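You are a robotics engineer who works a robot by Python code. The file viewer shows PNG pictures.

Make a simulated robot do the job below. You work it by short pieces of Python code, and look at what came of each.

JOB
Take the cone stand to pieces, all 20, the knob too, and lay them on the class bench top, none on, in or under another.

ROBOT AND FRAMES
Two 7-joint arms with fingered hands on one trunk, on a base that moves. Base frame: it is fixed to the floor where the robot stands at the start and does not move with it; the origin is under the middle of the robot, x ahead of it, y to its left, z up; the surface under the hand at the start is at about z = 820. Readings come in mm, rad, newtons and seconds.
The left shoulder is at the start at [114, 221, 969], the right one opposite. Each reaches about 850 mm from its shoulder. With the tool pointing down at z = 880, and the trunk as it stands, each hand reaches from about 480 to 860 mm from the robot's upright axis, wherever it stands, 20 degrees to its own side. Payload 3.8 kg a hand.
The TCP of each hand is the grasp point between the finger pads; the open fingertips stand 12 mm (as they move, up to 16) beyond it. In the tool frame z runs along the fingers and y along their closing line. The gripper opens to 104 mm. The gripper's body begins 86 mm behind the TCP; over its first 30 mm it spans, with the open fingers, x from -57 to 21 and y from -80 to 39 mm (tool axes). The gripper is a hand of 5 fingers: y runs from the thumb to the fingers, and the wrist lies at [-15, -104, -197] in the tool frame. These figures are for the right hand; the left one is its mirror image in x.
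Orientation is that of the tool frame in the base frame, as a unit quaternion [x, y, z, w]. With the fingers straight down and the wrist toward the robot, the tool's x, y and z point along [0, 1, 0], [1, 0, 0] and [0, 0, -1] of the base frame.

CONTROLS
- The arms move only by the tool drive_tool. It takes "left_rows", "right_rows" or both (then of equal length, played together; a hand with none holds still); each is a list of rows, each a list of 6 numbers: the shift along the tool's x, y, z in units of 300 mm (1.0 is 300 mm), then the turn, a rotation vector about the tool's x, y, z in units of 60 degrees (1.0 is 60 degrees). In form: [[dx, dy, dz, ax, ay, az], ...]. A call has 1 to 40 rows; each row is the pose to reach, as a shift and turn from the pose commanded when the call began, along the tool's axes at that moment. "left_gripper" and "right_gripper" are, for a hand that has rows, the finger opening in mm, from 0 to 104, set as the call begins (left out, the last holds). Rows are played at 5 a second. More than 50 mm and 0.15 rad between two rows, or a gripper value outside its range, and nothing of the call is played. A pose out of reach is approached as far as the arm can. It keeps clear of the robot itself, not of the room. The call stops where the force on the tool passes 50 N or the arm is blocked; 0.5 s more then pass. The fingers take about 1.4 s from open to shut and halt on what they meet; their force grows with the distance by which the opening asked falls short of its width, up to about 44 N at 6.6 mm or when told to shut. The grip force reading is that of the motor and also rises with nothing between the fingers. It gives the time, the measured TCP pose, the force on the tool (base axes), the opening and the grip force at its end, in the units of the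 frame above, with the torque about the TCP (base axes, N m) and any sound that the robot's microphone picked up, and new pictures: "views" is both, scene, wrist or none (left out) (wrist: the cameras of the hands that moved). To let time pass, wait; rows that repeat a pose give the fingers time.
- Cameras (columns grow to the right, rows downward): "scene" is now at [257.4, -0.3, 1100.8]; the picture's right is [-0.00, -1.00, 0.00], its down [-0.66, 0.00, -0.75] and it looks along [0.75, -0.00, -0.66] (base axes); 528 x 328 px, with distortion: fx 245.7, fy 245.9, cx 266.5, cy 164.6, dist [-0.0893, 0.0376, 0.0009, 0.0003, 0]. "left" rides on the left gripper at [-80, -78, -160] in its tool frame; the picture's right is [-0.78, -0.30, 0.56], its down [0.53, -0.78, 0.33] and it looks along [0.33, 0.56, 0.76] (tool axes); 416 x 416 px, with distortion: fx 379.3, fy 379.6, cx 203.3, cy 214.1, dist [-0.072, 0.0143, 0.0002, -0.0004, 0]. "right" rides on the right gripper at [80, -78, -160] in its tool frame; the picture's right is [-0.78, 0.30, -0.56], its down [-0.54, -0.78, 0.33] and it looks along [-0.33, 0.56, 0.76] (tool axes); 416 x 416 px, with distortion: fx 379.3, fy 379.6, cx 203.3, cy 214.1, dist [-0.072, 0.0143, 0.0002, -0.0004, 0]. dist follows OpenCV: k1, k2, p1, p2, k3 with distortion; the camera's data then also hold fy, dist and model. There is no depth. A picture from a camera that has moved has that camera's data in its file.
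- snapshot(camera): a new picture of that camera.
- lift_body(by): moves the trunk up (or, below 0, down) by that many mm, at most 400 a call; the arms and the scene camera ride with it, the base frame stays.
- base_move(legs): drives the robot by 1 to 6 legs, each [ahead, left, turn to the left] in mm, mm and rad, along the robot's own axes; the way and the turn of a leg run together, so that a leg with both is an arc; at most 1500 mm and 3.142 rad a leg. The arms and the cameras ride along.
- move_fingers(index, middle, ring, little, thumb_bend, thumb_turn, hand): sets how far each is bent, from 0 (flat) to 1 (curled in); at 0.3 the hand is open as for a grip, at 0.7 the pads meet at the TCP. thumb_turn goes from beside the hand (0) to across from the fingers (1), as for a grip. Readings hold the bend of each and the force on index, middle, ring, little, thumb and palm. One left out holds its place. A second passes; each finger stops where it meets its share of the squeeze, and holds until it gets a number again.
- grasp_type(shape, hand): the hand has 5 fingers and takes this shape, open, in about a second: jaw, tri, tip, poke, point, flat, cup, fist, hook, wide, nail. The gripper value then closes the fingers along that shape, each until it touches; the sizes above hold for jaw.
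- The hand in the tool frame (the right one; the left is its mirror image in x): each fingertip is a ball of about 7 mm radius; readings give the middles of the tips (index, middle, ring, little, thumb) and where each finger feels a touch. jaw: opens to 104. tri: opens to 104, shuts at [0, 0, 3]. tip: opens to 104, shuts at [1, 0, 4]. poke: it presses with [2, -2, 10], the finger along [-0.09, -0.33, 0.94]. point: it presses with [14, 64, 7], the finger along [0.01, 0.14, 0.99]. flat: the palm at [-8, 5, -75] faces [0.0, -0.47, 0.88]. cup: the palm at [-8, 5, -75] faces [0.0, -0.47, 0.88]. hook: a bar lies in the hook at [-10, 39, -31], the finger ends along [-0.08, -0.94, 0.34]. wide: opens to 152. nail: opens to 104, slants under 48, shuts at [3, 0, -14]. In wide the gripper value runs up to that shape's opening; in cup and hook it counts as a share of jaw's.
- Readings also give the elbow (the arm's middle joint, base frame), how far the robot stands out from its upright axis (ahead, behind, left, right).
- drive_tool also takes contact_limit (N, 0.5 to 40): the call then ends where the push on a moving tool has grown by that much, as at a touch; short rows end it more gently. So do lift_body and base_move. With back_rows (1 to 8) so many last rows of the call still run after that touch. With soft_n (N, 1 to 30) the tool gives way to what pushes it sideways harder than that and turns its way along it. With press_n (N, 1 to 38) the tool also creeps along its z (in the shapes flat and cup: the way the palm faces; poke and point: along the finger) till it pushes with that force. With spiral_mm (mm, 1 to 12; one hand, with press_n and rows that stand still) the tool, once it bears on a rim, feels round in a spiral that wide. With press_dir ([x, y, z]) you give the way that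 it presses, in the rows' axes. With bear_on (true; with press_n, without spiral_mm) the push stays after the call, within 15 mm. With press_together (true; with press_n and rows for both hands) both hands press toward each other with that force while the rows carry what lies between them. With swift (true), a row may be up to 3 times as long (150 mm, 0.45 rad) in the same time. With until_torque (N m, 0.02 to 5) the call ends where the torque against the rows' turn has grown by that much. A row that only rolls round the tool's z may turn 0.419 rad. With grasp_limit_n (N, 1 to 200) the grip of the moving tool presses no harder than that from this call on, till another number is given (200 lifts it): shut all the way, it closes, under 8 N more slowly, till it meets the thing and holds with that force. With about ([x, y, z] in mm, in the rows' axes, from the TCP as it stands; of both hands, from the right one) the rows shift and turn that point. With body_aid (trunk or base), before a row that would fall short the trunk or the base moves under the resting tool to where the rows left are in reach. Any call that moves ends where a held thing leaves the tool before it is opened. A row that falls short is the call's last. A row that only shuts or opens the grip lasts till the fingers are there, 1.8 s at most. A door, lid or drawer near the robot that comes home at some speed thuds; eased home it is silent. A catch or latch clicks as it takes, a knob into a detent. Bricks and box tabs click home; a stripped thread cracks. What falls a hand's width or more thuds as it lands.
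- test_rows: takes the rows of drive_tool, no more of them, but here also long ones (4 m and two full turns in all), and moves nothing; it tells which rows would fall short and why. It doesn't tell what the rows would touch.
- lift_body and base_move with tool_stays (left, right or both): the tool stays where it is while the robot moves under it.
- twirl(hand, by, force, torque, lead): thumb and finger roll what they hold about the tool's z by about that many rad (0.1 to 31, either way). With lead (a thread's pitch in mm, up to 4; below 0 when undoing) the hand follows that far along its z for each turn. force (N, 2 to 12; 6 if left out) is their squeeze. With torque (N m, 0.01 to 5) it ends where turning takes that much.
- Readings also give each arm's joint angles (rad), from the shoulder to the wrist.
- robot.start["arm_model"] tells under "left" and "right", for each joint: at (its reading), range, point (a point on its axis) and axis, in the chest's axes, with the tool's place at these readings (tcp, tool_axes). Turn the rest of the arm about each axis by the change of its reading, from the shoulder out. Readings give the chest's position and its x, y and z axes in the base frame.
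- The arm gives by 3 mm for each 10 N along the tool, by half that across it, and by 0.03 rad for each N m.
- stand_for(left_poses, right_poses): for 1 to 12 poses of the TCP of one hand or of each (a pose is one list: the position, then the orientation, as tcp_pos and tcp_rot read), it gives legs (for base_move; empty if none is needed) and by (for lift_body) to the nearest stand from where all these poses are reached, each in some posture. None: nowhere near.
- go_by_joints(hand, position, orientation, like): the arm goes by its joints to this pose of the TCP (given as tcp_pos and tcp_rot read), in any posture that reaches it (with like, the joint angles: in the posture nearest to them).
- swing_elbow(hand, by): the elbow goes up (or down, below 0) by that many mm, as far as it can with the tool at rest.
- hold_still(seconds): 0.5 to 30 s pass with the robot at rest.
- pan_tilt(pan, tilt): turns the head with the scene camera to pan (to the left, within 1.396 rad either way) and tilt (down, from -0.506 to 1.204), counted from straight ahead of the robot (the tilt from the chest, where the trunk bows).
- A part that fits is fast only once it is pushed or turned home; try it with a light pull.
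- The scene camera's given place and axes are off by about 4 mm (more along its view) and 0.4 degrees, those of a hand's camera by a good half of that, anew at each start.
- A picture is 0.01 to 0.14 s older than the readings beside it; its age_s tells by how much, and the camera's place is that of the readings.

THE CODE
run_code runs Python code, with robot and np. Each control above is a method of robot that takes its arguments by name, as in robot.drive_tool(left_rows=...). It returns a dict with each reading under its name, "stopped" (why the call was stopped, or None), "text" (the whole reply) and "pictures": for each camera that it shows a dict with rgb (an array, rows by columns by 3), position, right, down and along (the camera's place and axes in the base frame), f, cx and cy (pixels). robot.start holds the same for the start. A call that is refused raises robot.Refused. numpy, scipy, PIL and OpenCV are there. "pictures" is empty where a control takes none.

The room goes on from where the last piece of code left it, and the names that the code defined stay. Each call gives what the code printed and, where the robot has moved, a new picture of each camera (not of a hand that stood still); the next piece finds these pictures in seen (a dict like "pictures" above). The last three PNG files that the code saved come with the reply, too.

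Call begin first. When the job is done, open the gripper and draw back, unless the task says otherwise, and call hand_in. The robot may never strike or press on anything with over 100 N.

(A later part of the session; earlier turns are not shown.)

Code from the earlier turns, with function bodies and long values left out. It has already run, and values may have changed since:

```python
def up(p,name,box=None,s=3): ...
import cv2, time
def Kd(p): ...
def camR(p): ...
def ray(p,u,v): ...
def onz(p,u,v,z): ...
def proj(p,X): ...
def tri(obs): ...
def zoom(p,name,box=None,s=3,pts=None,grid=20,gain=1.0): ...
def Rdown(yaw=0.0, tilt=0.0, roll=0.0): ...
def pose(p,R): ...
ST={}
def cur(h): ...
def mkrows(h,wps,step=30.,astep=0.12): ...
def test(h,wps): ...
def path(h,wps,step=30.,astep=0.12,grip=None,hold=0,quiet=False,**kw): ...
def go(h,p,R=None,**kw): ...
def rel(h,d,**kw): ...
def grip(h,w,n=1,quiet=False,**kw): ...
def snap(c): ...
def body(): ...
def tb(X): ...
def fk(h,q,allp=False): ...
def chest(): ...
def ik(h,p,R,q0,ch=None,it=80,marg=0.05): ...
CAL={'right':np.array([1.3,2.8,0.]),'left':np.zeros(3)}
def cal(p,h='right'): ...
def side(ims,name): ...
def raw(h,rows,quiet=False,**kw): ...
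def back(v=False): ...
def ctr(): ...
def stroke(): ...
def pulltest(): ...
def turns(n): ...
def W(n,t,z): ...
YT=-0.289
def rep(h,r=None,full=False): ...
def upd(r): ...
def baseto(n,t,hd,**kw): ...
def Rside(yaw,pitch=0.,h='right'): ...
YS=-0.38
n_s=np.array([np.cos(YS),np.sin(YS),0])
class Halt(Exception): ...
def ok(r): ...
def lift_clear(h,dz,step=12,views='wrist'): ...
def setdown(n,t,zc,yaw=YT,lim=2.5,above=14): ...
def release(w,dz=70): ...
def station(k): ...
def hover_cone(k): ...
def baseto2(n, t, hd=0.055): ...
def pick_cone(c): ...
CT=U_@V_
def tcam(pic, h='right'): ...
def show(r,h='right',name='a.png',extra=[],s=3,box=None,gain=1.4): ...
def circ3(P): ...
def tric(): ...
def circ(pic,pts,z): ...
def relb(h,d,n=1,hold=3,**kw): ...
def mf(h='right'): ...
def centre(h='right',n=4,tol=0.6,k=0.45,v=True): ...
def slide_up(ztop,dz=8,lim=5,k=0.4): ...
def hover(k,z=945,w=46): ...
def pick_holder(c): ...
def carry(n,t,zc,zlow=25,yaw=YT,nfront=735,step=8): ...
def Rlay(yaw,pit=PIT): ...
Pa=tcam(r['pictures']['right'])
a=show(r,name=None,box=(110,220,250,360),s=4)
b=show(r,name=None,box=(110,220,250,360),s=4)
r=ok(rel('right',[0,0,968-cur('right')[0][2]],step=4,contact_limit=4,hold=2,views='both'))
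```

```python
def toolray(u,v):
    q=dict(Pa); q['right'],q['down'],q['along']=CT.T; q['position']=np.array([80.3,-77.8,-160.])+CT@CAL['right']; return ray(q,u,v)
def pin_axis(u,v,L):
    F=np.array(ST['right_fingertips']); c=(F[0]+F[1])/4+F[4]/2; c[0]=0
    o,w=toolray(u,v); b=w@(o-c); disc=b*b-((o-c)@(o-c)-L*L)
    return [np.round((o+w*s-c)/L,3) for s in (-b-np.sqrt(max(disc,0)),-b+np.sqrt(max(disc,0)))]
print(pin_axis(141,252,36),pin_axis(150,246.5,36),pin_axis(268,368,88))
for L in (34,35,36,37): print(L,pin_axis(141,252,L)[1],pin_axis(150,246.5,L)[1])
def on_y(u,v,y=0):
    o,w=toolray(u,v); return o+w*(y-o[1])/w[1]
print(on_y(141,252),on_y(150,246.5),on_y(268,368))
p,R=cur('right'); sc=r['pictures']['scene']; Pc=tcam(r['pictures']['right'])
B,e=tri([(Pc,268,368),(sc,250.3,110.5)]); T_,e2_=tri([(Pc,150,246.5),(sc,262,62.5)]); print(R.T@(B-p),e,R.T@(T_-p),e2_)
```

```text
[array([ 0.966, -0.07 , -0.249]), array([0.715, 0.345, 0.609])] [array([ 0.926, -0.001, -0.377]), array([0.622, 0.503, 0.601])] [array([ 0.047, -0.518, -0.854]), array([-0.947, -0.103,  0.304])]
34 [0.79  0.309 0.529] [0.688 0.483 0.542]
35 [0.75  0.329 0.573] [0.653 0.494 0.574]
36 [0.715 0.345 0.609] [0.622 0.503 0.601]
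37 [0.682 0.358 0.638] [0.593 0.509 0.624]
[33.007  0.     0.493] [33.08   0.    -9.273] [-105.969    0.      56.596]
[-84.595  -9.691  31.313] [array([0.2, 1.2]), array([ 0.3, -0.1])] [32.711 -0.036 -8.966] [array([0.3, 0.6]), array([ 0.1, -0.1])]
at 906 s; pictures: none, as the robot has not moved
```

```python
t0=time.time()
tg=W(800,520,0); Rl=Rlay(YT+0.2)
wps=[(W(810,480,960),None),(tg+[0,0,900],Rl),(tg+[0,0,832],None)]
print(test('right',wps)['text'].split('\n')[0])
r=ok(go('right',W(810,480,955),None,step=8)); rep('right',full=True)
r=ok(go('right',tg+[0,0,895],Rl,step=8,astep=0.06,views='both')); rep('right',full=True)
show(r,s=2); zoom(r['pictures']['scene'],'b.png',box=(120,40,320,180),s=5,gain=1.5); print(time.time()-t0)
```

```text
every row is in reach
right p=[912.4 229.2 956.6] tb=[809. 480.] z=[ 0.906 -0.368 -0.208] yaw=-1.955 F=[0.7, -0.5, -0.4] w=5.5 g=18.1 ff=[6.2, 9.7, 0.0, 0.0, 14.9, 0.0]
right p=[912.4 229.2 956.6] tb=[809. 480.] z=[ 0.906 -0.368 -0.208] yaw=-1.955 F=[0.7, -0.5, -0.4] w=5.5 g=18.1 ff=[6.2, 9.7, 0.0, 0.0, 14.9, 0.0]
   q [2.239, 0.126, -2.061, 1.19, -2.375, 1.929, 0.236] elbow [566.2, 152.1, 1060.7] T [0.0, 0.03, 0.01] tips [[9.0, 9.7, 2.4], [-11.3, 6.8, 3.2], [-24.5, -3.3, -66.5], [-37.3, -5.9, -71.4], [0.9, -9.1, 3.0]] touch [[8.7, 9.0, -0.9], [-10.6, 4.4, 3.2], None, None, [-1.1, -4.8, 2.5]]
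right p=[916.  270.1 893.9] tb=[801. 520.] z=[-0.012 -0.2   -0.98 ] yaw=-0.089 F=[0.3, -0.1, -0.4] w=3.5 g=17.4 ff=[4.3, 12.6, 0.0, 0.0, 15.9, 0.0]
right p=[916.  270.1 893.9] tb=[801. 520.] z=[-0.012 -0.2   -0.98 ] yaw=-0.089 F=[0.3, -0.1, -0.4] w=3.5 g=17.4 ff=[4.3, 12.6, 0.0, 0.0, 15.9, 0.0]
   q [2.363, 0.283, -2.014, 1.073, -1.682, 1.218, -2.265] elbow [548.8, 107.4, 1095.0] T [0.01, -0.01, -0.01] tips [[9.2, 7.3, 3.3], [-7.1, 8.4, 2.8], [-24.5, -3.3, -66.5], [-37.3, -5.9, -71.4], [0.7, -10.0, 2.7]] touch [[7.5, 6.7, -0.7], [-7.4, 6.3, 3.6], None, None, [-0.3, -4.4, 2.1]]
18.808032989501953
at 918 s; pictures: scene, right, a.png, b.png
```

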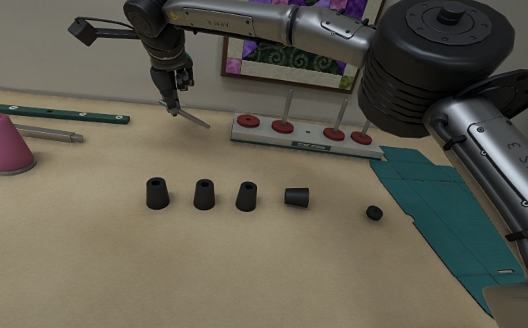

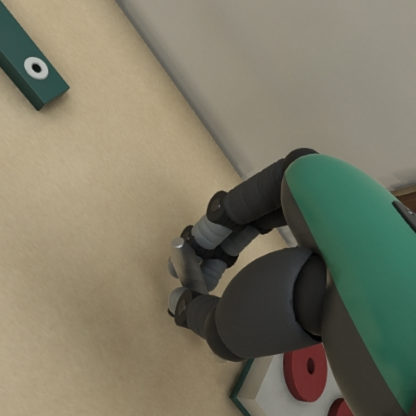

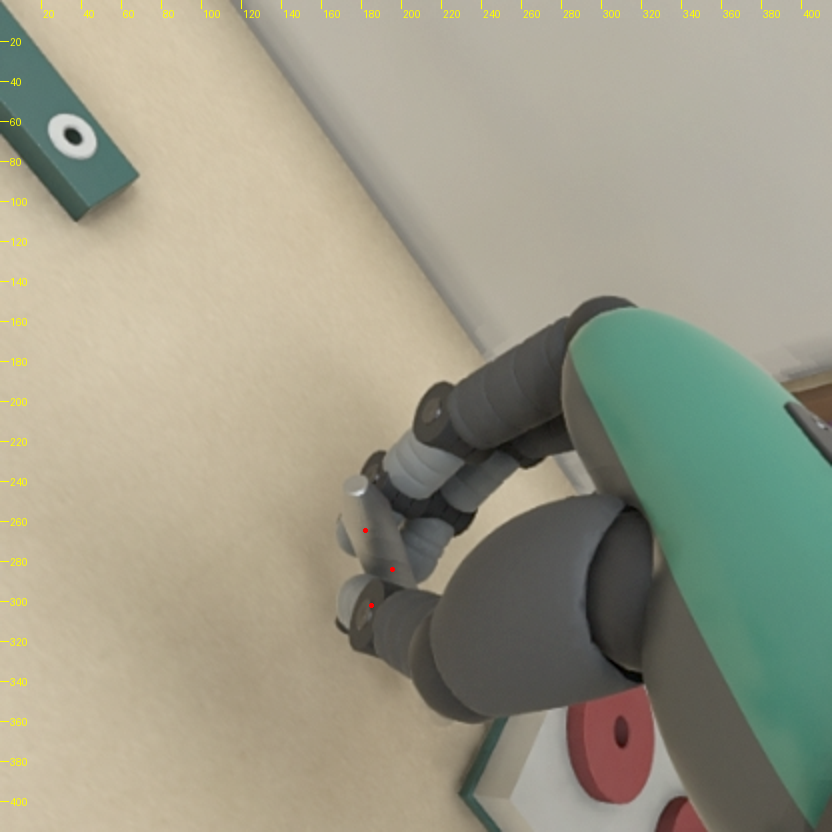

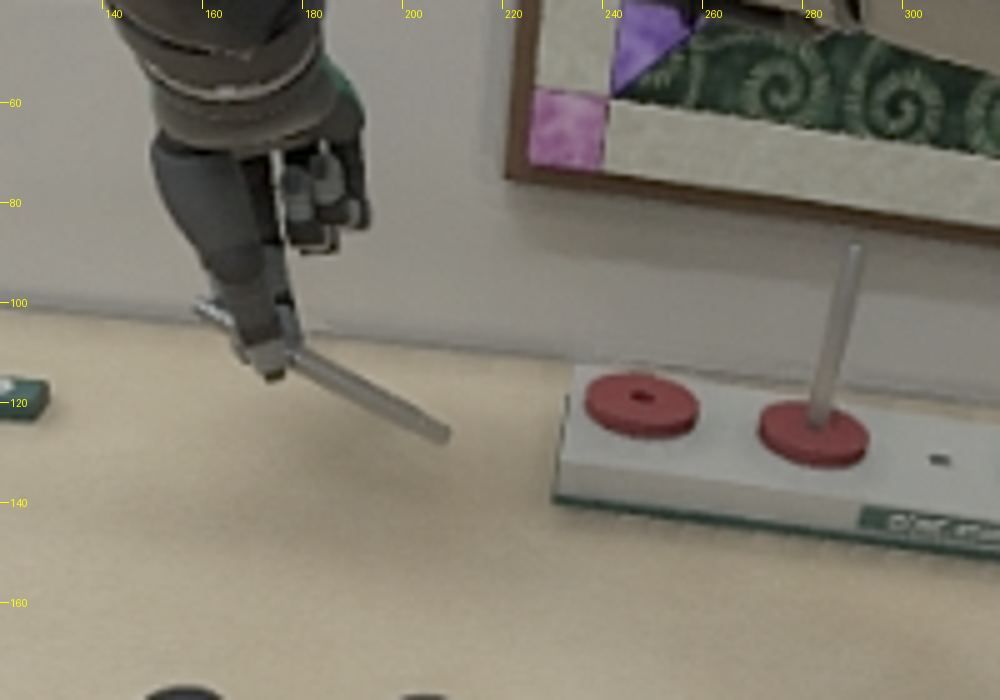

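```python
Rl2=Rlay(YT+0.2,np.radians(30)); tg=W(790,510,0)
print(test('right',[(tg+[0,0,850],Rl2),(tg+[0,0,832],None)])['text'].split('\n')[0])
r=ok(go('right',tg+[0,0,850],Rl2,step=5,astep=0.04,views='scene')); a=zoom(r['pictures']['scene'],None,box=(140,90,240,160),s=6,gain=1.5)
r=rel('right',[0,0,-22],step=1.5,contact_limit=2.5,views='both'); rep('right',full=True)
side([a,zoom(r['pictures']['scene'],None,box=(140,90,240,160),s=6,gain=1.5)],'a.png')
```

```text
every row is in reach
right p=[902.  263.9 850.5] tb=[789. 510.] z=[-0.048 -0.499 -0.865] yaw=-0.088 F=[0.1, -0.2, 0.4] w=4.8 g=12.6 ff=[2.9, 9.5, 0.0, 0.0, 11.8, 0.0]
right p=[901.9 263.7 835.4] tb=[789. 510.] z=[-0.049 -0.501 -0.864] yaw=-0.089 F=[-0.3, 0.1, 1.0] w=5.5 g=17.8 ff=[7.2, 18.4, 0.0, 0.1, 18.3, 0.1] STOPPED: stopped in row 13 (right hand): the force on the tool changed by as much as was asked; the commanded pose now 
right p=[901.9 263.7 835.4] tb=[789. 510.] z=[-0.049 -0.501 -0.864] yaw=-0.089 F=[-0.3, 0.1, 1.0] w=5.5 g=17.8 ff=[7.2, 18.4, 0.0, 0.1, 18.3, 0.1]
   q [2.258, 0.15, -2.079, 1.051, -1.874, 1.367, -2.258] elbow [562.5, 146.0, 1068.1] T [-0.12, 0.06, -0.05] tips [[9.3, 7.0, 3.0], [-6.7, 7.8, 1.4], [-24.5, -3.3, -66.5], [-37.3, -5.9, -71.4], [1.0, -10.2, 3.5]] touch [[8.0, 6.1, -3.7], [-6.3, 4.6, 1.9], None, None, [-0.9, -5.2, 1.5]]
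at 924 s; pictures: scene, right, a.png
```

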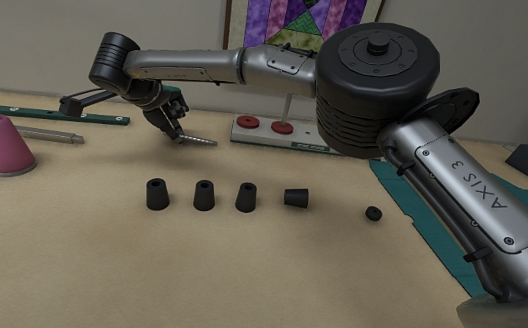

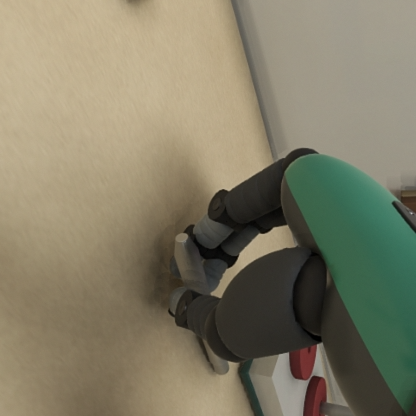

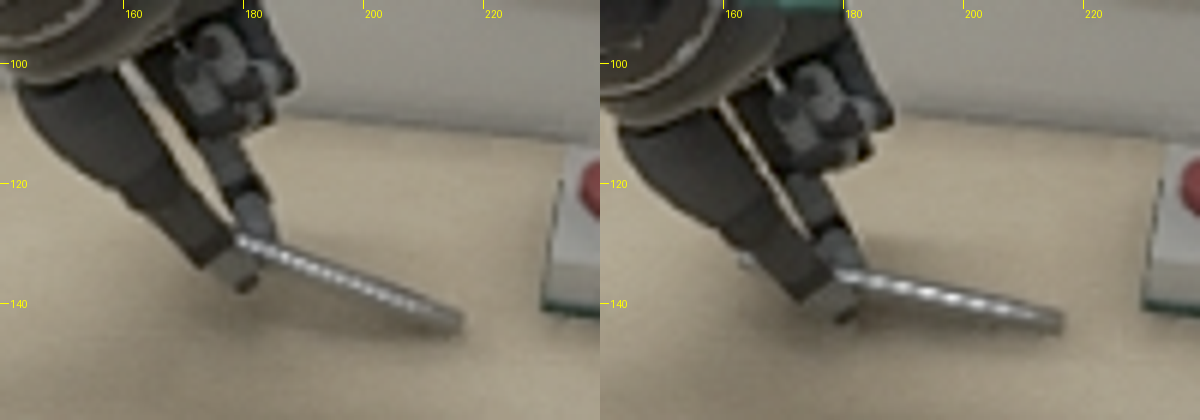

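```python
rel('right',[0,0,-1],step=1,quiet=True)
grip('right',10,n=4,quiet=True); r=grip('right',15,n=6); r=grip('right',21,n=5,views='wrist'); a=zoom(r['pictures']['right'],None,box=(130,200,270,400),s=3,gain=1.4)
grip('right',30,n=3,quiet=True)
r=lift_clear('right',40,step=5); b=zoom(r['pictures']['right'],None,box=(100,200,270,400),s=3,gain=1.4)
upd(robot.hold_still(seconds=1.5)); c=zoom(snap('right'),None,box=(100,200,270,400),s=3,gain=1.4); side([a,b,c],'a.png')
```

```text
right p=[902.2 264.3 836.7] tb=[790. 510.] z=[-0.046 -0.5   -0.865] yaw=-0.091 F=[-0.8, -0.7, 3.0] w=15.3 g=0.0 ff=[3.1, 0.0, 0.0, 0.0, 0.0, 0.0]
right p=[902.1 264.3 836.9] tb=[789. 510.] z=[-0.046 -0.5   -0.865] yaw=-0.091 F=[-0.5, -1.1, 3.3] w=23.1 g=0.1 ff=[3.5, 0.0, 0.0, 0.0, 0.0, 0.0]
at 933 s; pictures: scene, right, a.png
```

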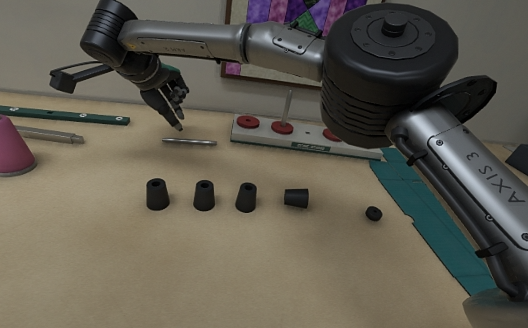

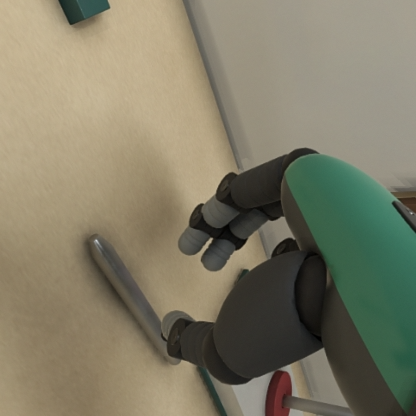

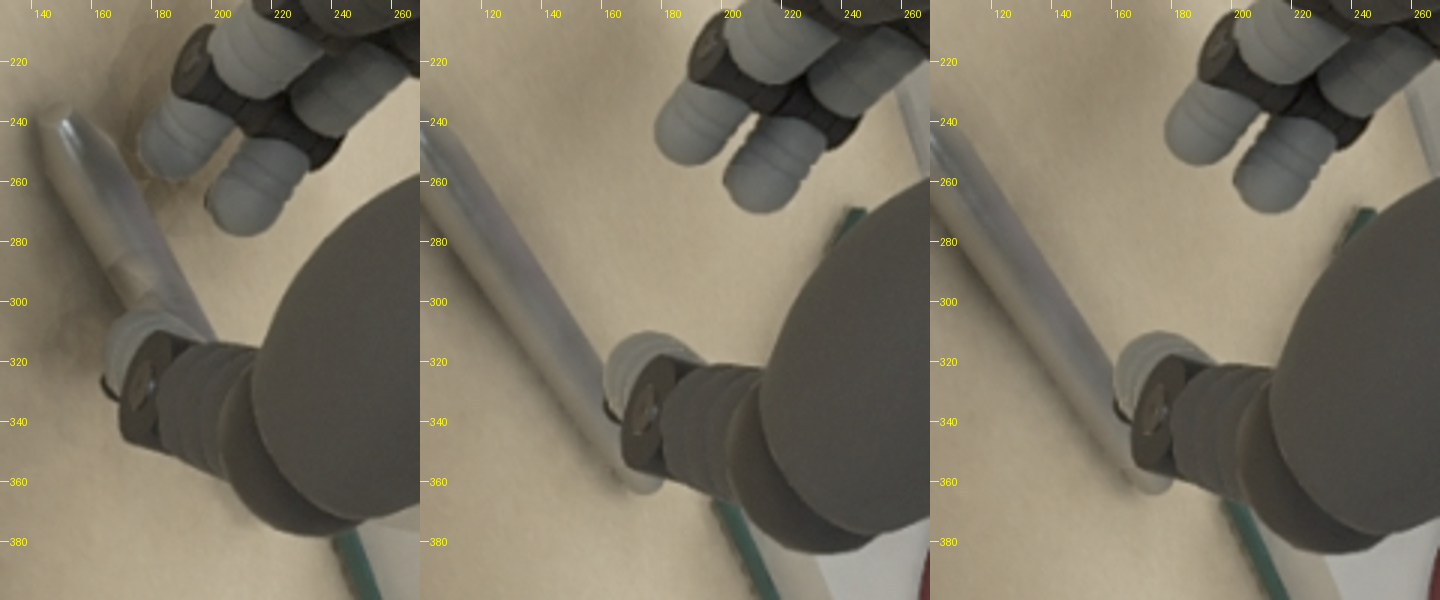

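```python
PIT=np.radians(5); Rs=Rside(YS,PIT)
PP={1:np.array([888.3,11.7,0]),2:np.array([835.8,-119.5,0]),3:np.array([805.8,-191.7,0])}
def approach_pin(k):
    g=PP[k]+[0,0,917]; p,R=cur('right')
    ok(go('right',np.r_[p[:2],960],None,quiet=True))
    ok(go('right',g-55*n_s+[0,0,75],Rs,step=20,grip=32)); print(ST['right_joint angles'],ST['right_elbow'])
    r=ok(go('right',g-35*n_s,Rs,step=8,contact_limit=4,views='wrist',quiet=True)); A=tcam(r['pictures']['right'])
    r=ok(go('right',g-2*Rs[:,2],Rs,step=5,contact_limit=3,views='both')); B=tcam(r['pictures']['right']); print(ST['right_elbow'])
    side([zoom(X,None,box=(100,210,240,350),s=5,gain=1.4,grid=10,pts=[PP[k]+[0,0,952.5],g]) for X in (A,B)],'a.png'); return A,B
A,B=approach_pin(1)
```

```text
right p=[838.5  31.4 992.9] tb=[795. 269.] z=[ 0.924 -0.373 -0.084] yaw=-1.954 F=[0.1, 0.1, 0.0] w=33.8 g=0.1 ff=[0.0, 0.0, 0.0, 0.0, 0.0, 0.0]
[2.464, 0.833, -2.169, 1.883, -2.676, 1.937, 0.267] [482.2, -41.0, 1076.1]
right p=[884.9  13.9 917.4] tb=[844. 266.] z=[ 0.925 -0.371 -0.084] yaw=-1.952 F=[0.8, -0.4, -0.2] w=33.8 g=0.0 ff=[0.0, 0.1, 0.0, 0.0, 0.0, 0.1]
[512.7, -18.6, 1042.1]
at 946 s; pictures: scene, right, a.png
```

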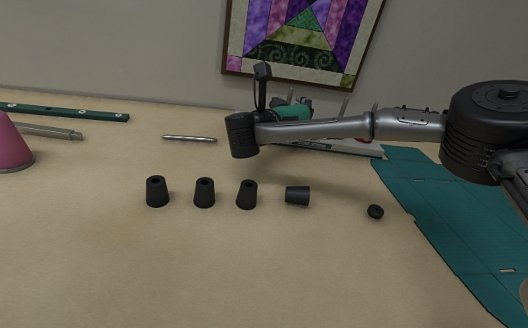

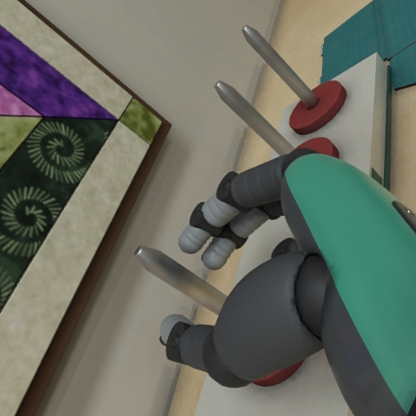

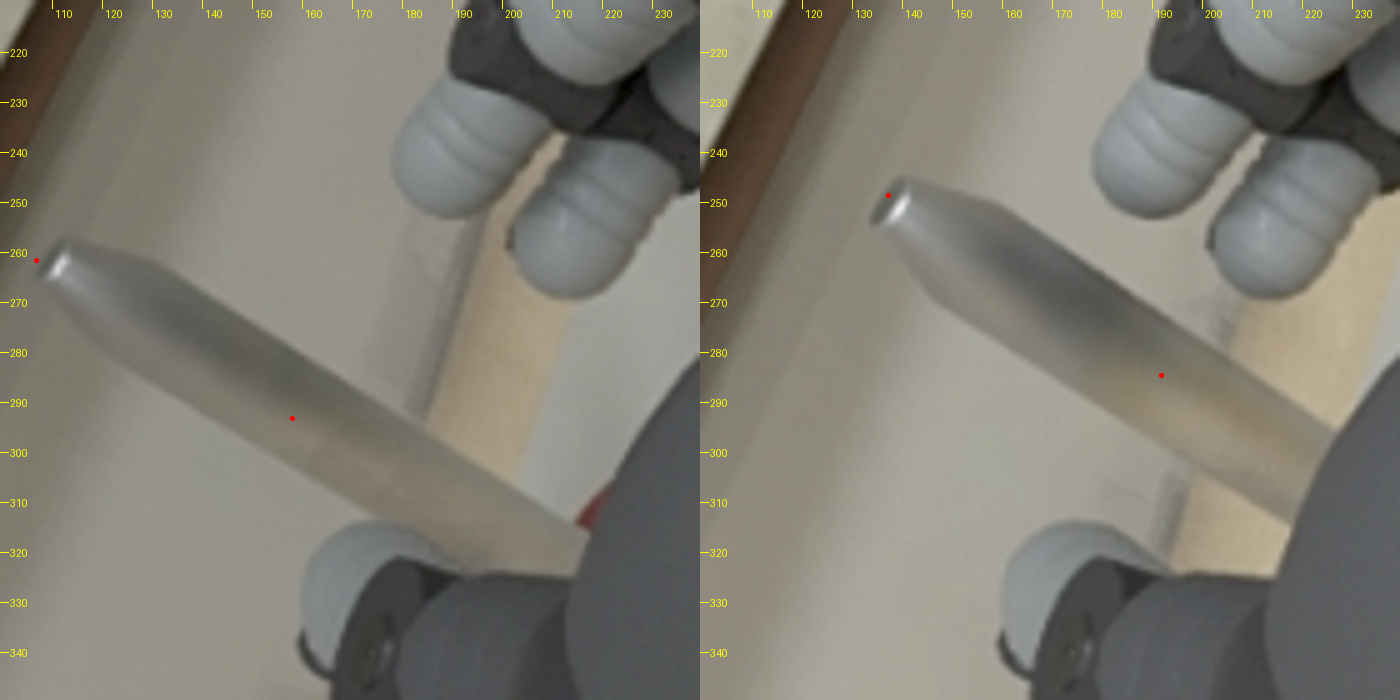

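```python
def touchinfo():
    T=ST['right_touch'];F=np.array(ST['right_fingertips'])
    if T is None or any(T[i] is None for i in (0,1,4)): return None
    return np.round([T[0][2],T[1][2],T[4][2],(F[0,1]+F[1,1])/4+F[4,1]/2],1)
def avg_touch(n=3):
    L=[]
    for i in range(n):
        relb('right',[0,0,0],hold=1); t=touchinfo()
        if t is not None: L.append(t)
    return np.mean(L,0) if L else None
raw('right',[[0,0,1.5,0,0,0],[0,0,3,0,0,0]],quiet=True)
r=grip('right',0,n=7,grasp_limit_n=6,views='wrist'); print(avg_touch(),mf())
show(r,box=(110,220,250,360),s=5)
```

```text
right p=[887.2  11.4 916.9] tb=[847. 264.] z=[ 0.924 -0.372 -0.084] yaw=-1.954 F=[-0.1, 0.3, 0.6] w=7.4 g=5.5 ff=[4.0, 1.8, 0.1, 0.0, 5.2, 0.0]
[ 2.767  3.233  2.567 -0.9  ] [-0.33 -0.37  0.46]
at 951 s; pictures: scene, right, a.png
```

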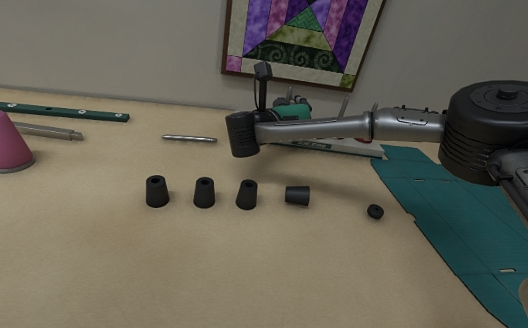

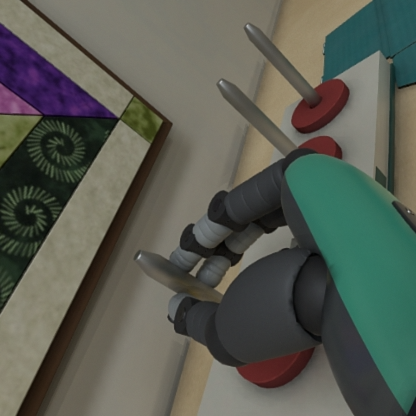

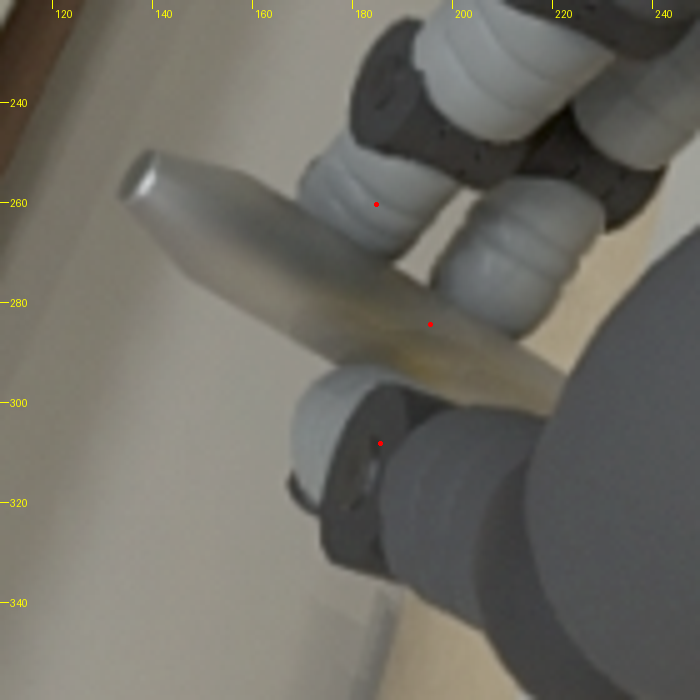

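```python
def pull_pin():
    grip('right',0,n=3,grasp_limit_n=12,quiet=True); centre(n=2,v=False)
    r=rel('right',[0,0,7],step=1,contact_limit=9,hold=3); 
    if r['stopped']: raise Halt('stuck')
    slide_up(945,dz=7,k=0.8)
    r=ok(rel('right',[0,0,962-cur('right')[0][2]],step=4,contact_limit=4,hold=2,views='both')); print(touchinfo())
    return r
r=pull_pin(); show(r,s=2.5)
```

```text
right p=[887.9  11.  921.9] tb=[848. 264.] z=[ 0.924 -0.371 -0.091] yaw=-1.953 F=[-0.7, 0.5, -8.6] w=4.7 g=11.1 ff=[7.6, 4.0, 0.1, 0.1, 11.8, 0.1]
[888.2, 12.0, 931.4] [ 0.14  0.07 -0.35] 6.2 11.6  pop
[888.6, 12.2, 937.4] [ 0.12  0.32 -0.31] 6.3 11.9  
[888.1, 12.4, 945.6] [-0.34 -0.27 -0.05] 6.3 11.9  
right p=[887.3  13.1 961. ] tb=[847. 265.] z=[ 0.924 -0.371 -0.091] yaw=-1.953 F=[-0.1, -0.6, -0.2] w=6.3 g=11.8 ff=[8.3, 4.0, 0.0, 0.0, 12.2, 0.0]
[ 2.7  2.8  2.2 -1.2]
at 960 s; pictures: scene, right, a.png
```

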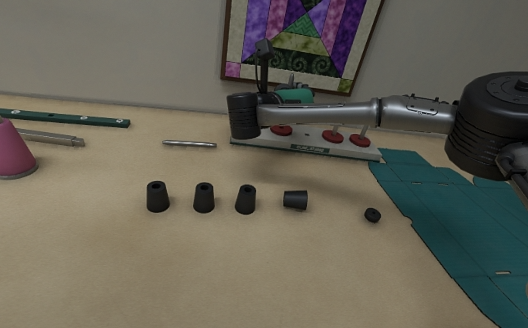

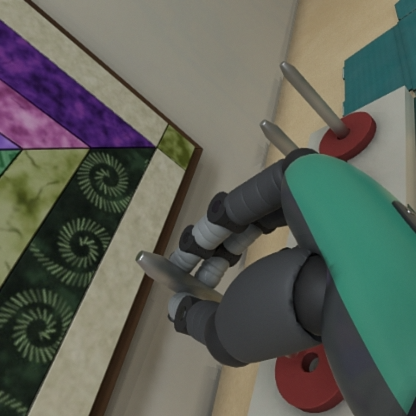

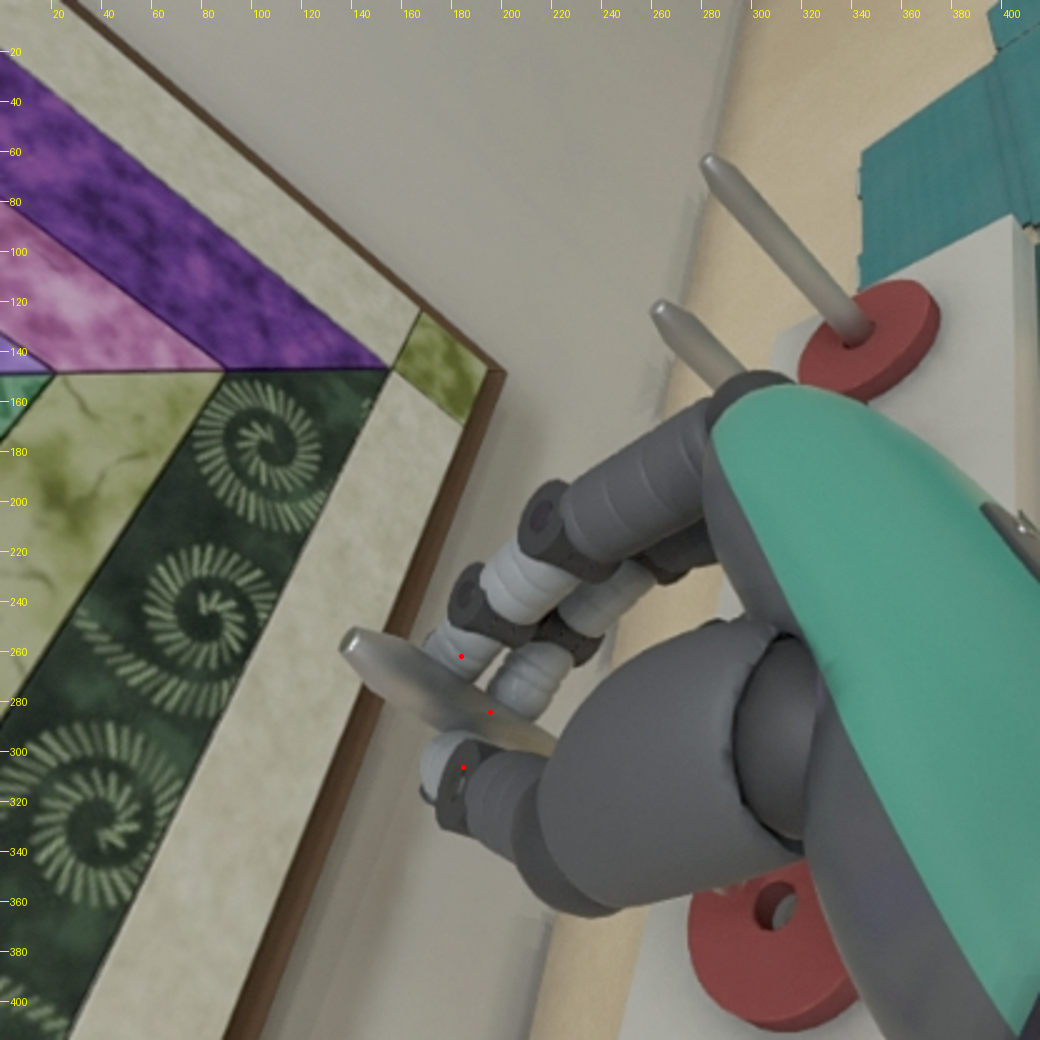

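```python
def lay_pin1(n,t,tilt=5,yaw=YT):
    p=cur('right')[0]; t1=tb(p)[1]
    ok(go('right',W(785,t1+10,960),None,step=8,quiet=True))
    Rl=Rlay(yaw,np.radians(tilt))
    ok(go('right',W(n+5,min(t1+90,t),895),Rl,step=8,astep=0.06,quiet=True))
    r=ok(go('right',W(n,t,852),Rl,step=8,views='both')); print(touchinfo())
    side([show(r,name=None,s=1.5),zoom(r['pictures']['scene'],None,box=(140,90,400,200),s=3.5,gain=1.5)],'a.png'); return r
r=lay_pin1(725,466,yaw=YT+0.1)
```

```text
right p=[828.8 239.7 852.6] tb=[726. 466.] z=[-0.019 -0.083 -0.996] yaw=-0.191 F=[0.1, -0.4, 0.0] w=5.2 g=12.0 ff=[7.7, 3.5, 0.1, 0.0, 11.0, 0.0]
[ 3.7  3.9  1.5 -2. ]
at 973 s; pictures: scene, right, a.png
```

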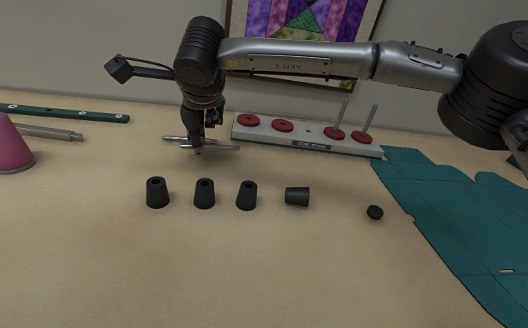

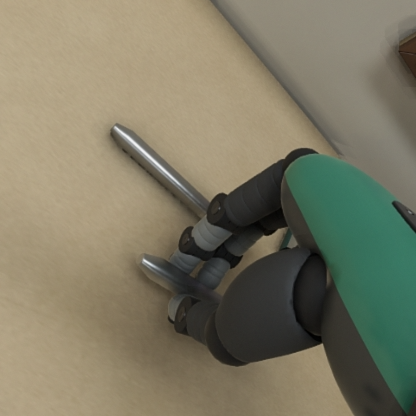

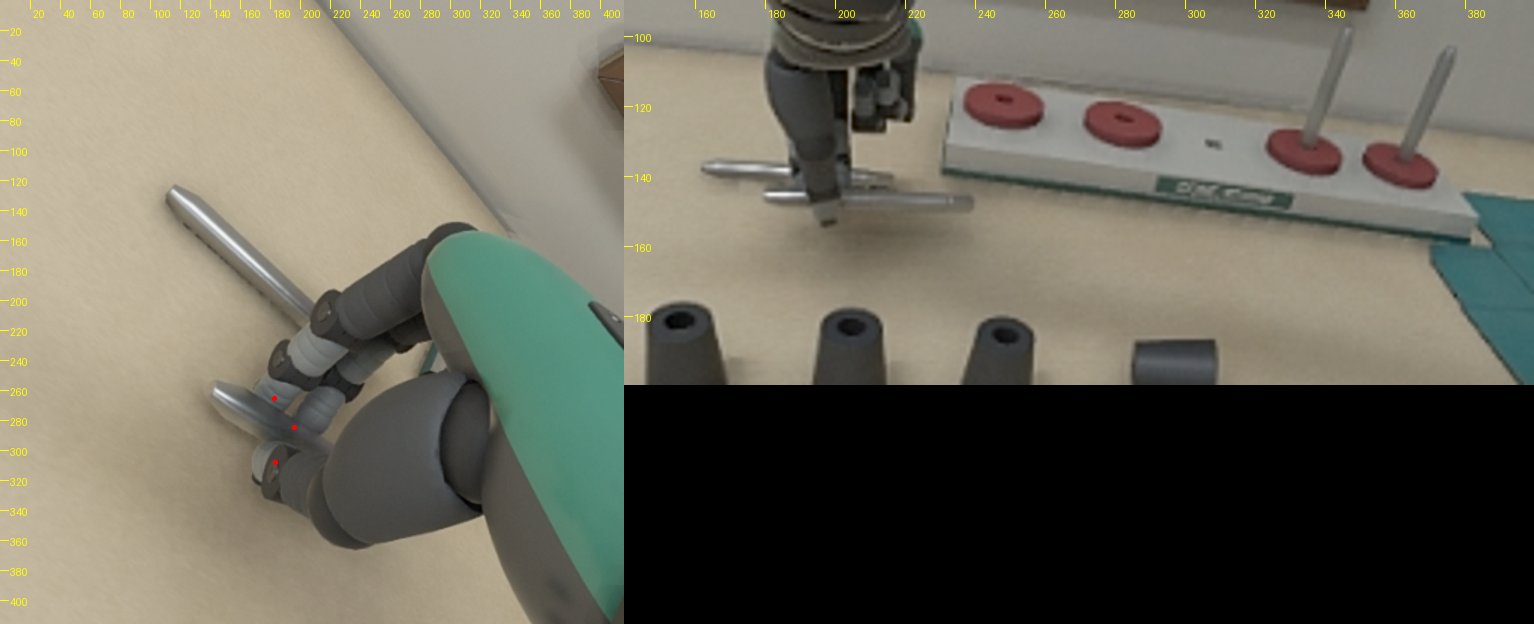

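```python
def lay_pin2():
    r=rel('right',[0,0,-26],step=1.5,contact_limit=2.5)
    if not r['stopped']: raise Halt('no contact')
    grip('right',10,n=4,quiet=True); grip('right',15,n=6,quiet=True); grip('right',21,n=5,quiet=True); grip('right',28,n=3,quiet=True)
    r=lift_clear('right',40,step=5); b=zoom(r['pictures']['right'],None,s=1.4,gain=1.4)
    upd(robot.hold_still(seconds=1.5)); c=zoom(snap('right'),None,s=1.4,gain=1.4); side([b,c],'b.png')
lay_pin2()
for k in (2,3): print(test('right',[(PP[k]+[0,0,992]-55*n_s,Rs),(PP[k]+[0,0,917]-35*n_s,None),(PP[k]+[0,0,917],None),(PP[k]+[0,0,962],None)])['text'].split('\n')[0])
A,B=approach_pin(2)
```

```text
right p=[828.5 239.1 832.7] tb=[726. 465.] z=[-0.016 -0.084 -0.996] yaw=-0.190 F=[-0.3, -0.6, 0.2] w=5.2 g=12.2 ff=[9.9, 3.3, 0.0, 0.0, 11.3, 0.1] STOPPED: stopped in row 17 (right hand): the force on the tool changed by as much as was asked; the commanded pose now 
right hand would fall short: row 18 (row 18: joint 3, 5 at its end (1 is at the shoulder); short by 39.0 mm and 0.017 rad; another posture of the arm reaches the last pose; with body_aid the robot looks for a place from which the rows are in reach)
right hand would fall short: row 12, 13, 14, 15, 16, 17, 18, 19, 20 (row 12: joint 1, 5 at its end (1 is at the shoulder); short by 27.0 mm and 0.14 rad; another posture of the arm reaches the last pose; with body_aid the robot looks for a place from which the rows are in reach)
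right p=[786.1 -99.7 995. ] tb=[782. 128.] z=[ 0.928 -0.363 -0.086] yaw=-1.944 F=[0.0, 0.7, -0.3] w=32.1 g=0.1 ff=[0.0, 0.0, 0.1, 0.0, 0.0, 0.0]
[2.817, 1.264, -2.524, 2.065, -2.871, 1.71, 0.145] [375.8, -117.1, 1051.1]
right p=[ 833.2 -117.7  916.8] tb=[832. 125.] z=[ 0.925 -0.371 -0.087] yaw=-1.953 F=[-0.9, -0.5, 0.6] w=32.1 g=0.1 ff=[0.0, 0.0, 0.0, 0.0, 0.0, 0.0]
[423.7, -93.7, 1050.4]
at 996 s; pictures: scene, right, b.png, a.png
```

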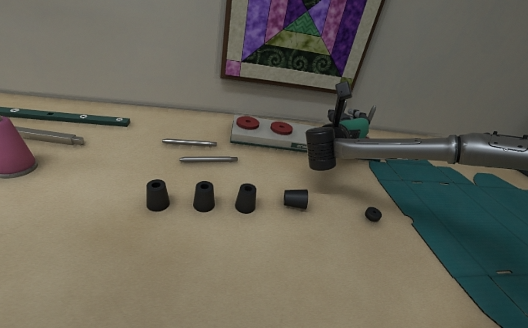

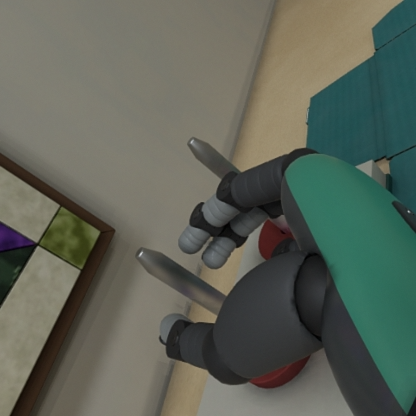

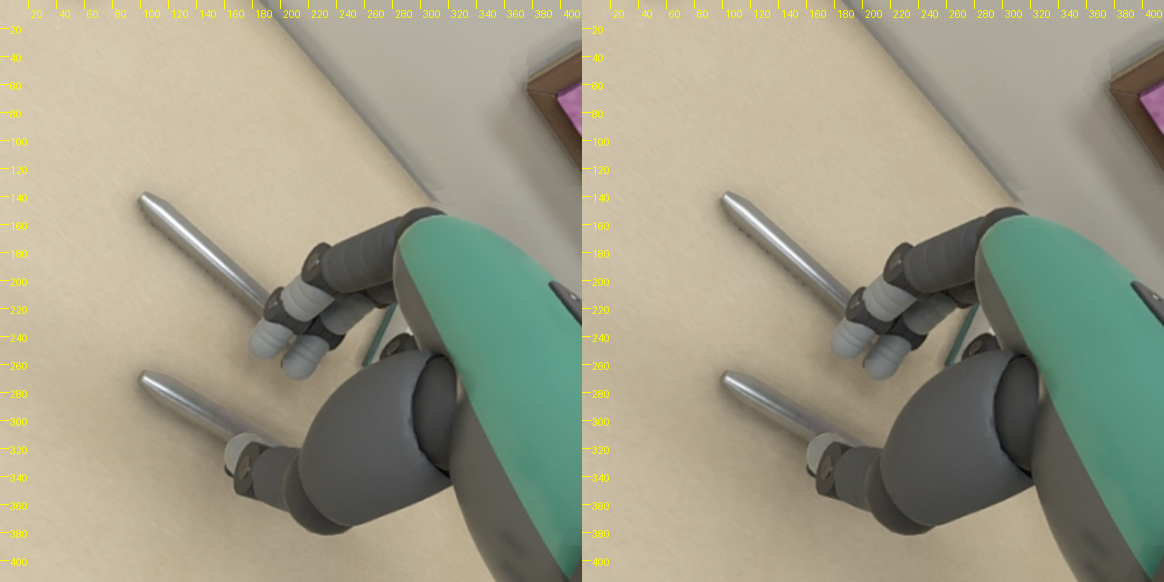

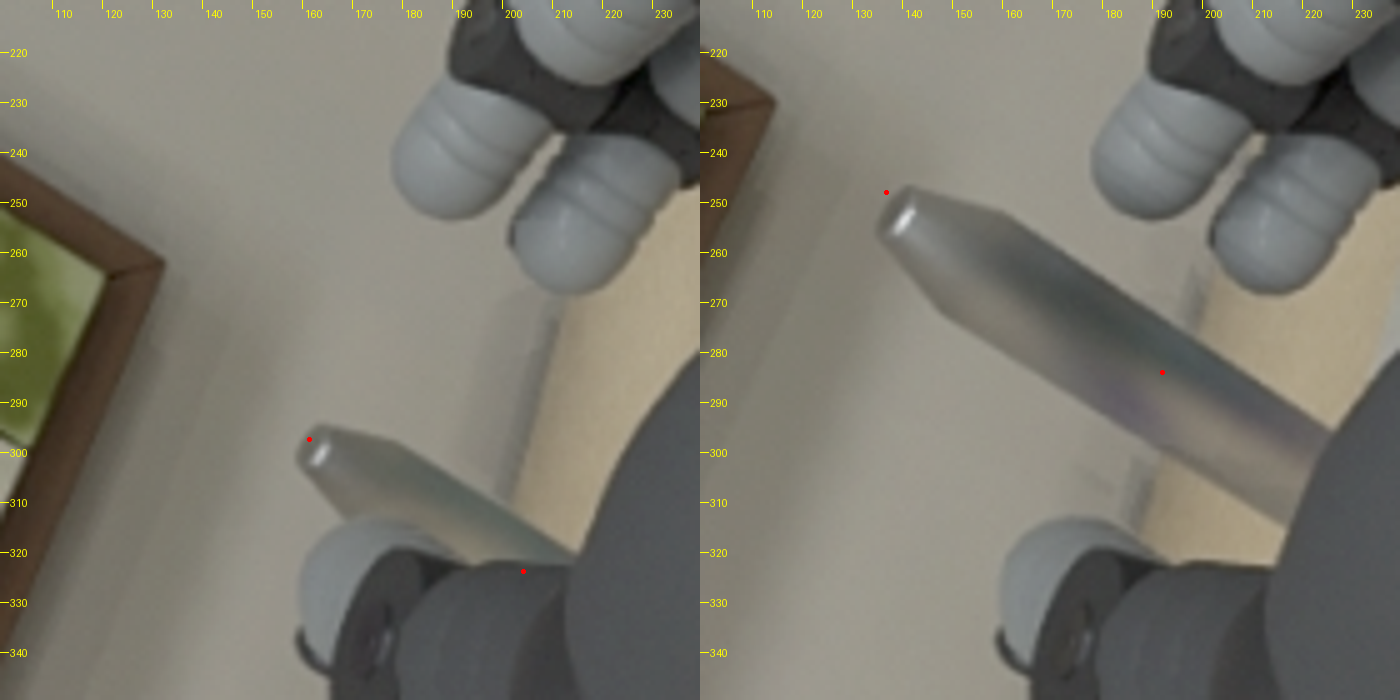

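```python
print(ST['right_joint angles'])
p=cur('right')[0]; t1=tb(p)[1]
wps=[(p+[0,0,45],None),(W(785,t1+10,960),None),(W(730,t1+90,895),Rlay(YT,PIT)),(W(725,316,852),None),(W(725,316,830),None)]
rows=mkrows('right',wps,25,0.12); print(len(rows),robot.test_rows(right_rows=rows)['text'].split('\n')[0])
raw('right',[[0,-0.5,1.3,0,0,0],[0,-1,2.5,0,0,0]])
r=grip('right',0,n=7,grasp_limit_n=6,views='wrist'); print(avg_touch(),mf())
show(r,box=(110,220,250,360),s=5)
```

```text
[2.539, 1.1, -2.513, 1.833, -2.869, 1.6, 0.386]
28 right hand would fall short: row 5, 6, 7, 8, 9, 10, 11 (row 5: joint 3, 5 at its end (1 is at the shoulder); short by 5.0 mm and 0.105 rad; another posture of the arm reaches the last pose; with body_aid the robot looks for a place from which the rows are in reach)
right p=[ 836.7 -117.7  916.4] tb=[836. 126.] z=[ 0.925 -0.371 -0.087] yaw=-1.953 F=[0.0, -1.0, -0.8] w=32.1 g=0.0 ff=[0.1, 0.1, 0.1, 0.1, 0.0, 0.0]
right p=[ 836.6 -117.9  916.4] tb=[836. 125.] z=[ 0.923 -0.374 -0.088] yaw=-1.956 F=[0.2, -0.1, 0.6] w=8.4 g=5.6 ff=[2.4, 3.2, 0.0, 0.0, 5.2, 0.0]
[1.767 3.033 2.033 0.5  ] [ 0.11 -0.97 -0.02]
at 1001 s; pictures: scene, right, a.png
```

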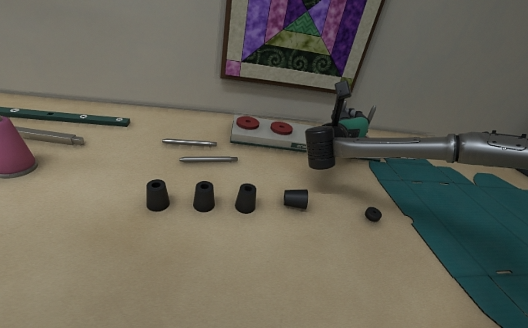

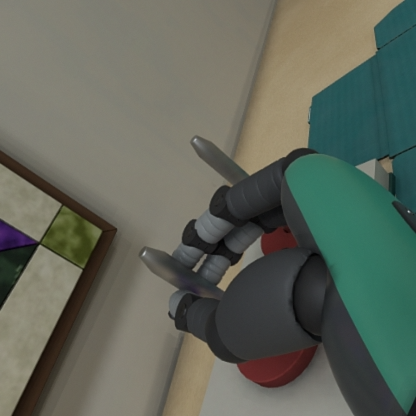

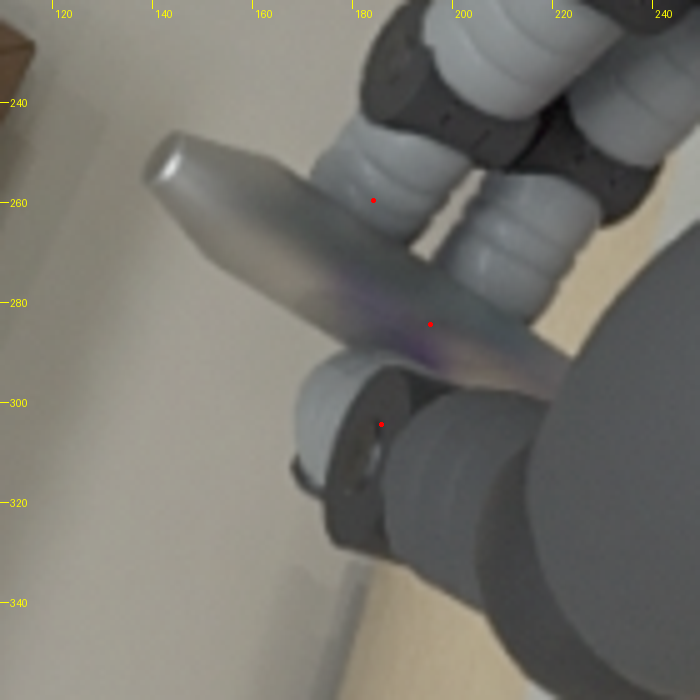

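```python
grip('right',32,n=2,quiet=True)
r=ok(rel('right',-18*n_s,step=6)); print(ST['right_joint angles'])
def plan_ok(k,yaw,pit,tl):
    R=Rside(yaw,pit); g=PP[k]+[0,0,917]; d=np.array([np.cos(yaw),np.sin(yaw),0]); t1=tb(g)[1]
    wps=[(g-22*d,R),(g,None),(g+[0,0,45],None),(W(785,t1+10,960),None),(W(730,min(t1+90,tl),895),Rlay(YT,pit)),(W(725,tl,852),None),(W(725,tl,830),None)]
    rows=mkrows('right',wps,25,0.12); return robot.test_rows(right_rows=rows)['text'].split('\n')[0][:150]
for yaw in (YS-0.2,YS-0.4,YS+0.2):
    for pit in (PIT,0.2): print(round(yaw,2),round(pit,2),plan_ok(2,yaw,pit,316))
```

```text
right p=[ 819.9 -111.8  919.5] tb=[818. 127.] z=[ 0.923 -0.373 -0.089] yaw=-1.956 F=[-0.8, -0.1, -0.1] w=30.8 g=0.1 ff=[0.1, 0.0, 0.0, 0.0, 0.0, 0.1]
[2.567, 1.127, -2.529, 1.897, -2.88, 1.639, 0.379]
-0.58 0.09 right hand would fall short: row 13 (row 13: joint 3, 5 at its end (1 is at the shoulder); short by 3.0 mm and 0.07 rad; another posture of the arm re
-0.58 0.2 every row is in reach
-0.78 0.09 every row is in reach
-0.78 0.2 every row is in reach
-0.18 0.09 right hand would fall short: row 1, 2, 3, 4, 5, 6, 7, 8, 9, 10, 11, 12, 13, 14, 15, 16, 17 (row 1: joint 3, 5 at its end (1 is at the shoulder); short
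-0.18 0.2 right hand would fall short: row 1, 2, 3, 4, 6, 7, 8, 9, 10, 11 (row 1: joint 3, 5 at its end (1 is at the shoulder); short by 5.0 mm and 0.105 rad; a
at 1004 s; pictures: scene, right
```

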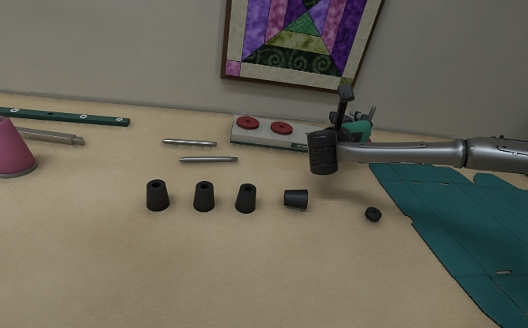

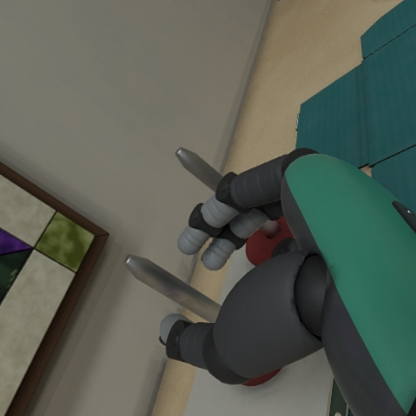

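```python
PP[2]=np.array([836.9,-118.5,0]); yw=-0.78; R2_=Rside(yw,PIT); d=np.array([np.cos(yw),np.sin(yw),0]); g=PP[2]+[0,0,917]
ok(go('right',g-22*d,R2_,step=6,astep=0.06,contact_limit=4))
ok(go('right',g-2*R2_[:,2],R2_,step=5,contact_limit=3)); print(ST['right_joint angles'])
r=grip('right',0,n=7,grasp_limit_n=6,views='wrist'); print(avg_touch(),mf())
show(r,box=(110,220,250,360),s=5)
```

```text
right p=[ 819.2 -101.7  916.4] tb=[814. 136.] z=[ 0.709 -0.7   -0.084] yaw=-2.349 F=[0.5, -0.4, -0.2] w=30.8 g=0.1 ff=[0.0, 0.1, 0.0, 0.0, 0.0, 0.0]
right p=[ 835. -117.  916.] tb=[834. 126.] z=[ 0.71  -0.698 -0.089] yaw=-2.348 F=[-0.5, -0.2, 0.3] w=30.8 g=0.1 ff=[0.0, 0.1, 0.1, 0.0, 0.1, 0.0]
[2.358, 0.808, -2.37, 1.511, -2.543, 1.895, 0.447]
right p=[ 835.2 -117.5  915.7] tb=[834. 125.] z=[ 0.71  -0.698 -0.089] yaw=-2.348 F=[-1.8, -1.5, 0.0] w=5.6 g=6.1 ff=[2.8, 4.0, 0.1, 0.0, 5.9, 0.0]
[ 3.267  3.867  1.8   -0.2  ] [-0.75 -0.43  0.61]
at 1012 s; pictures: scene, right, a.png
```

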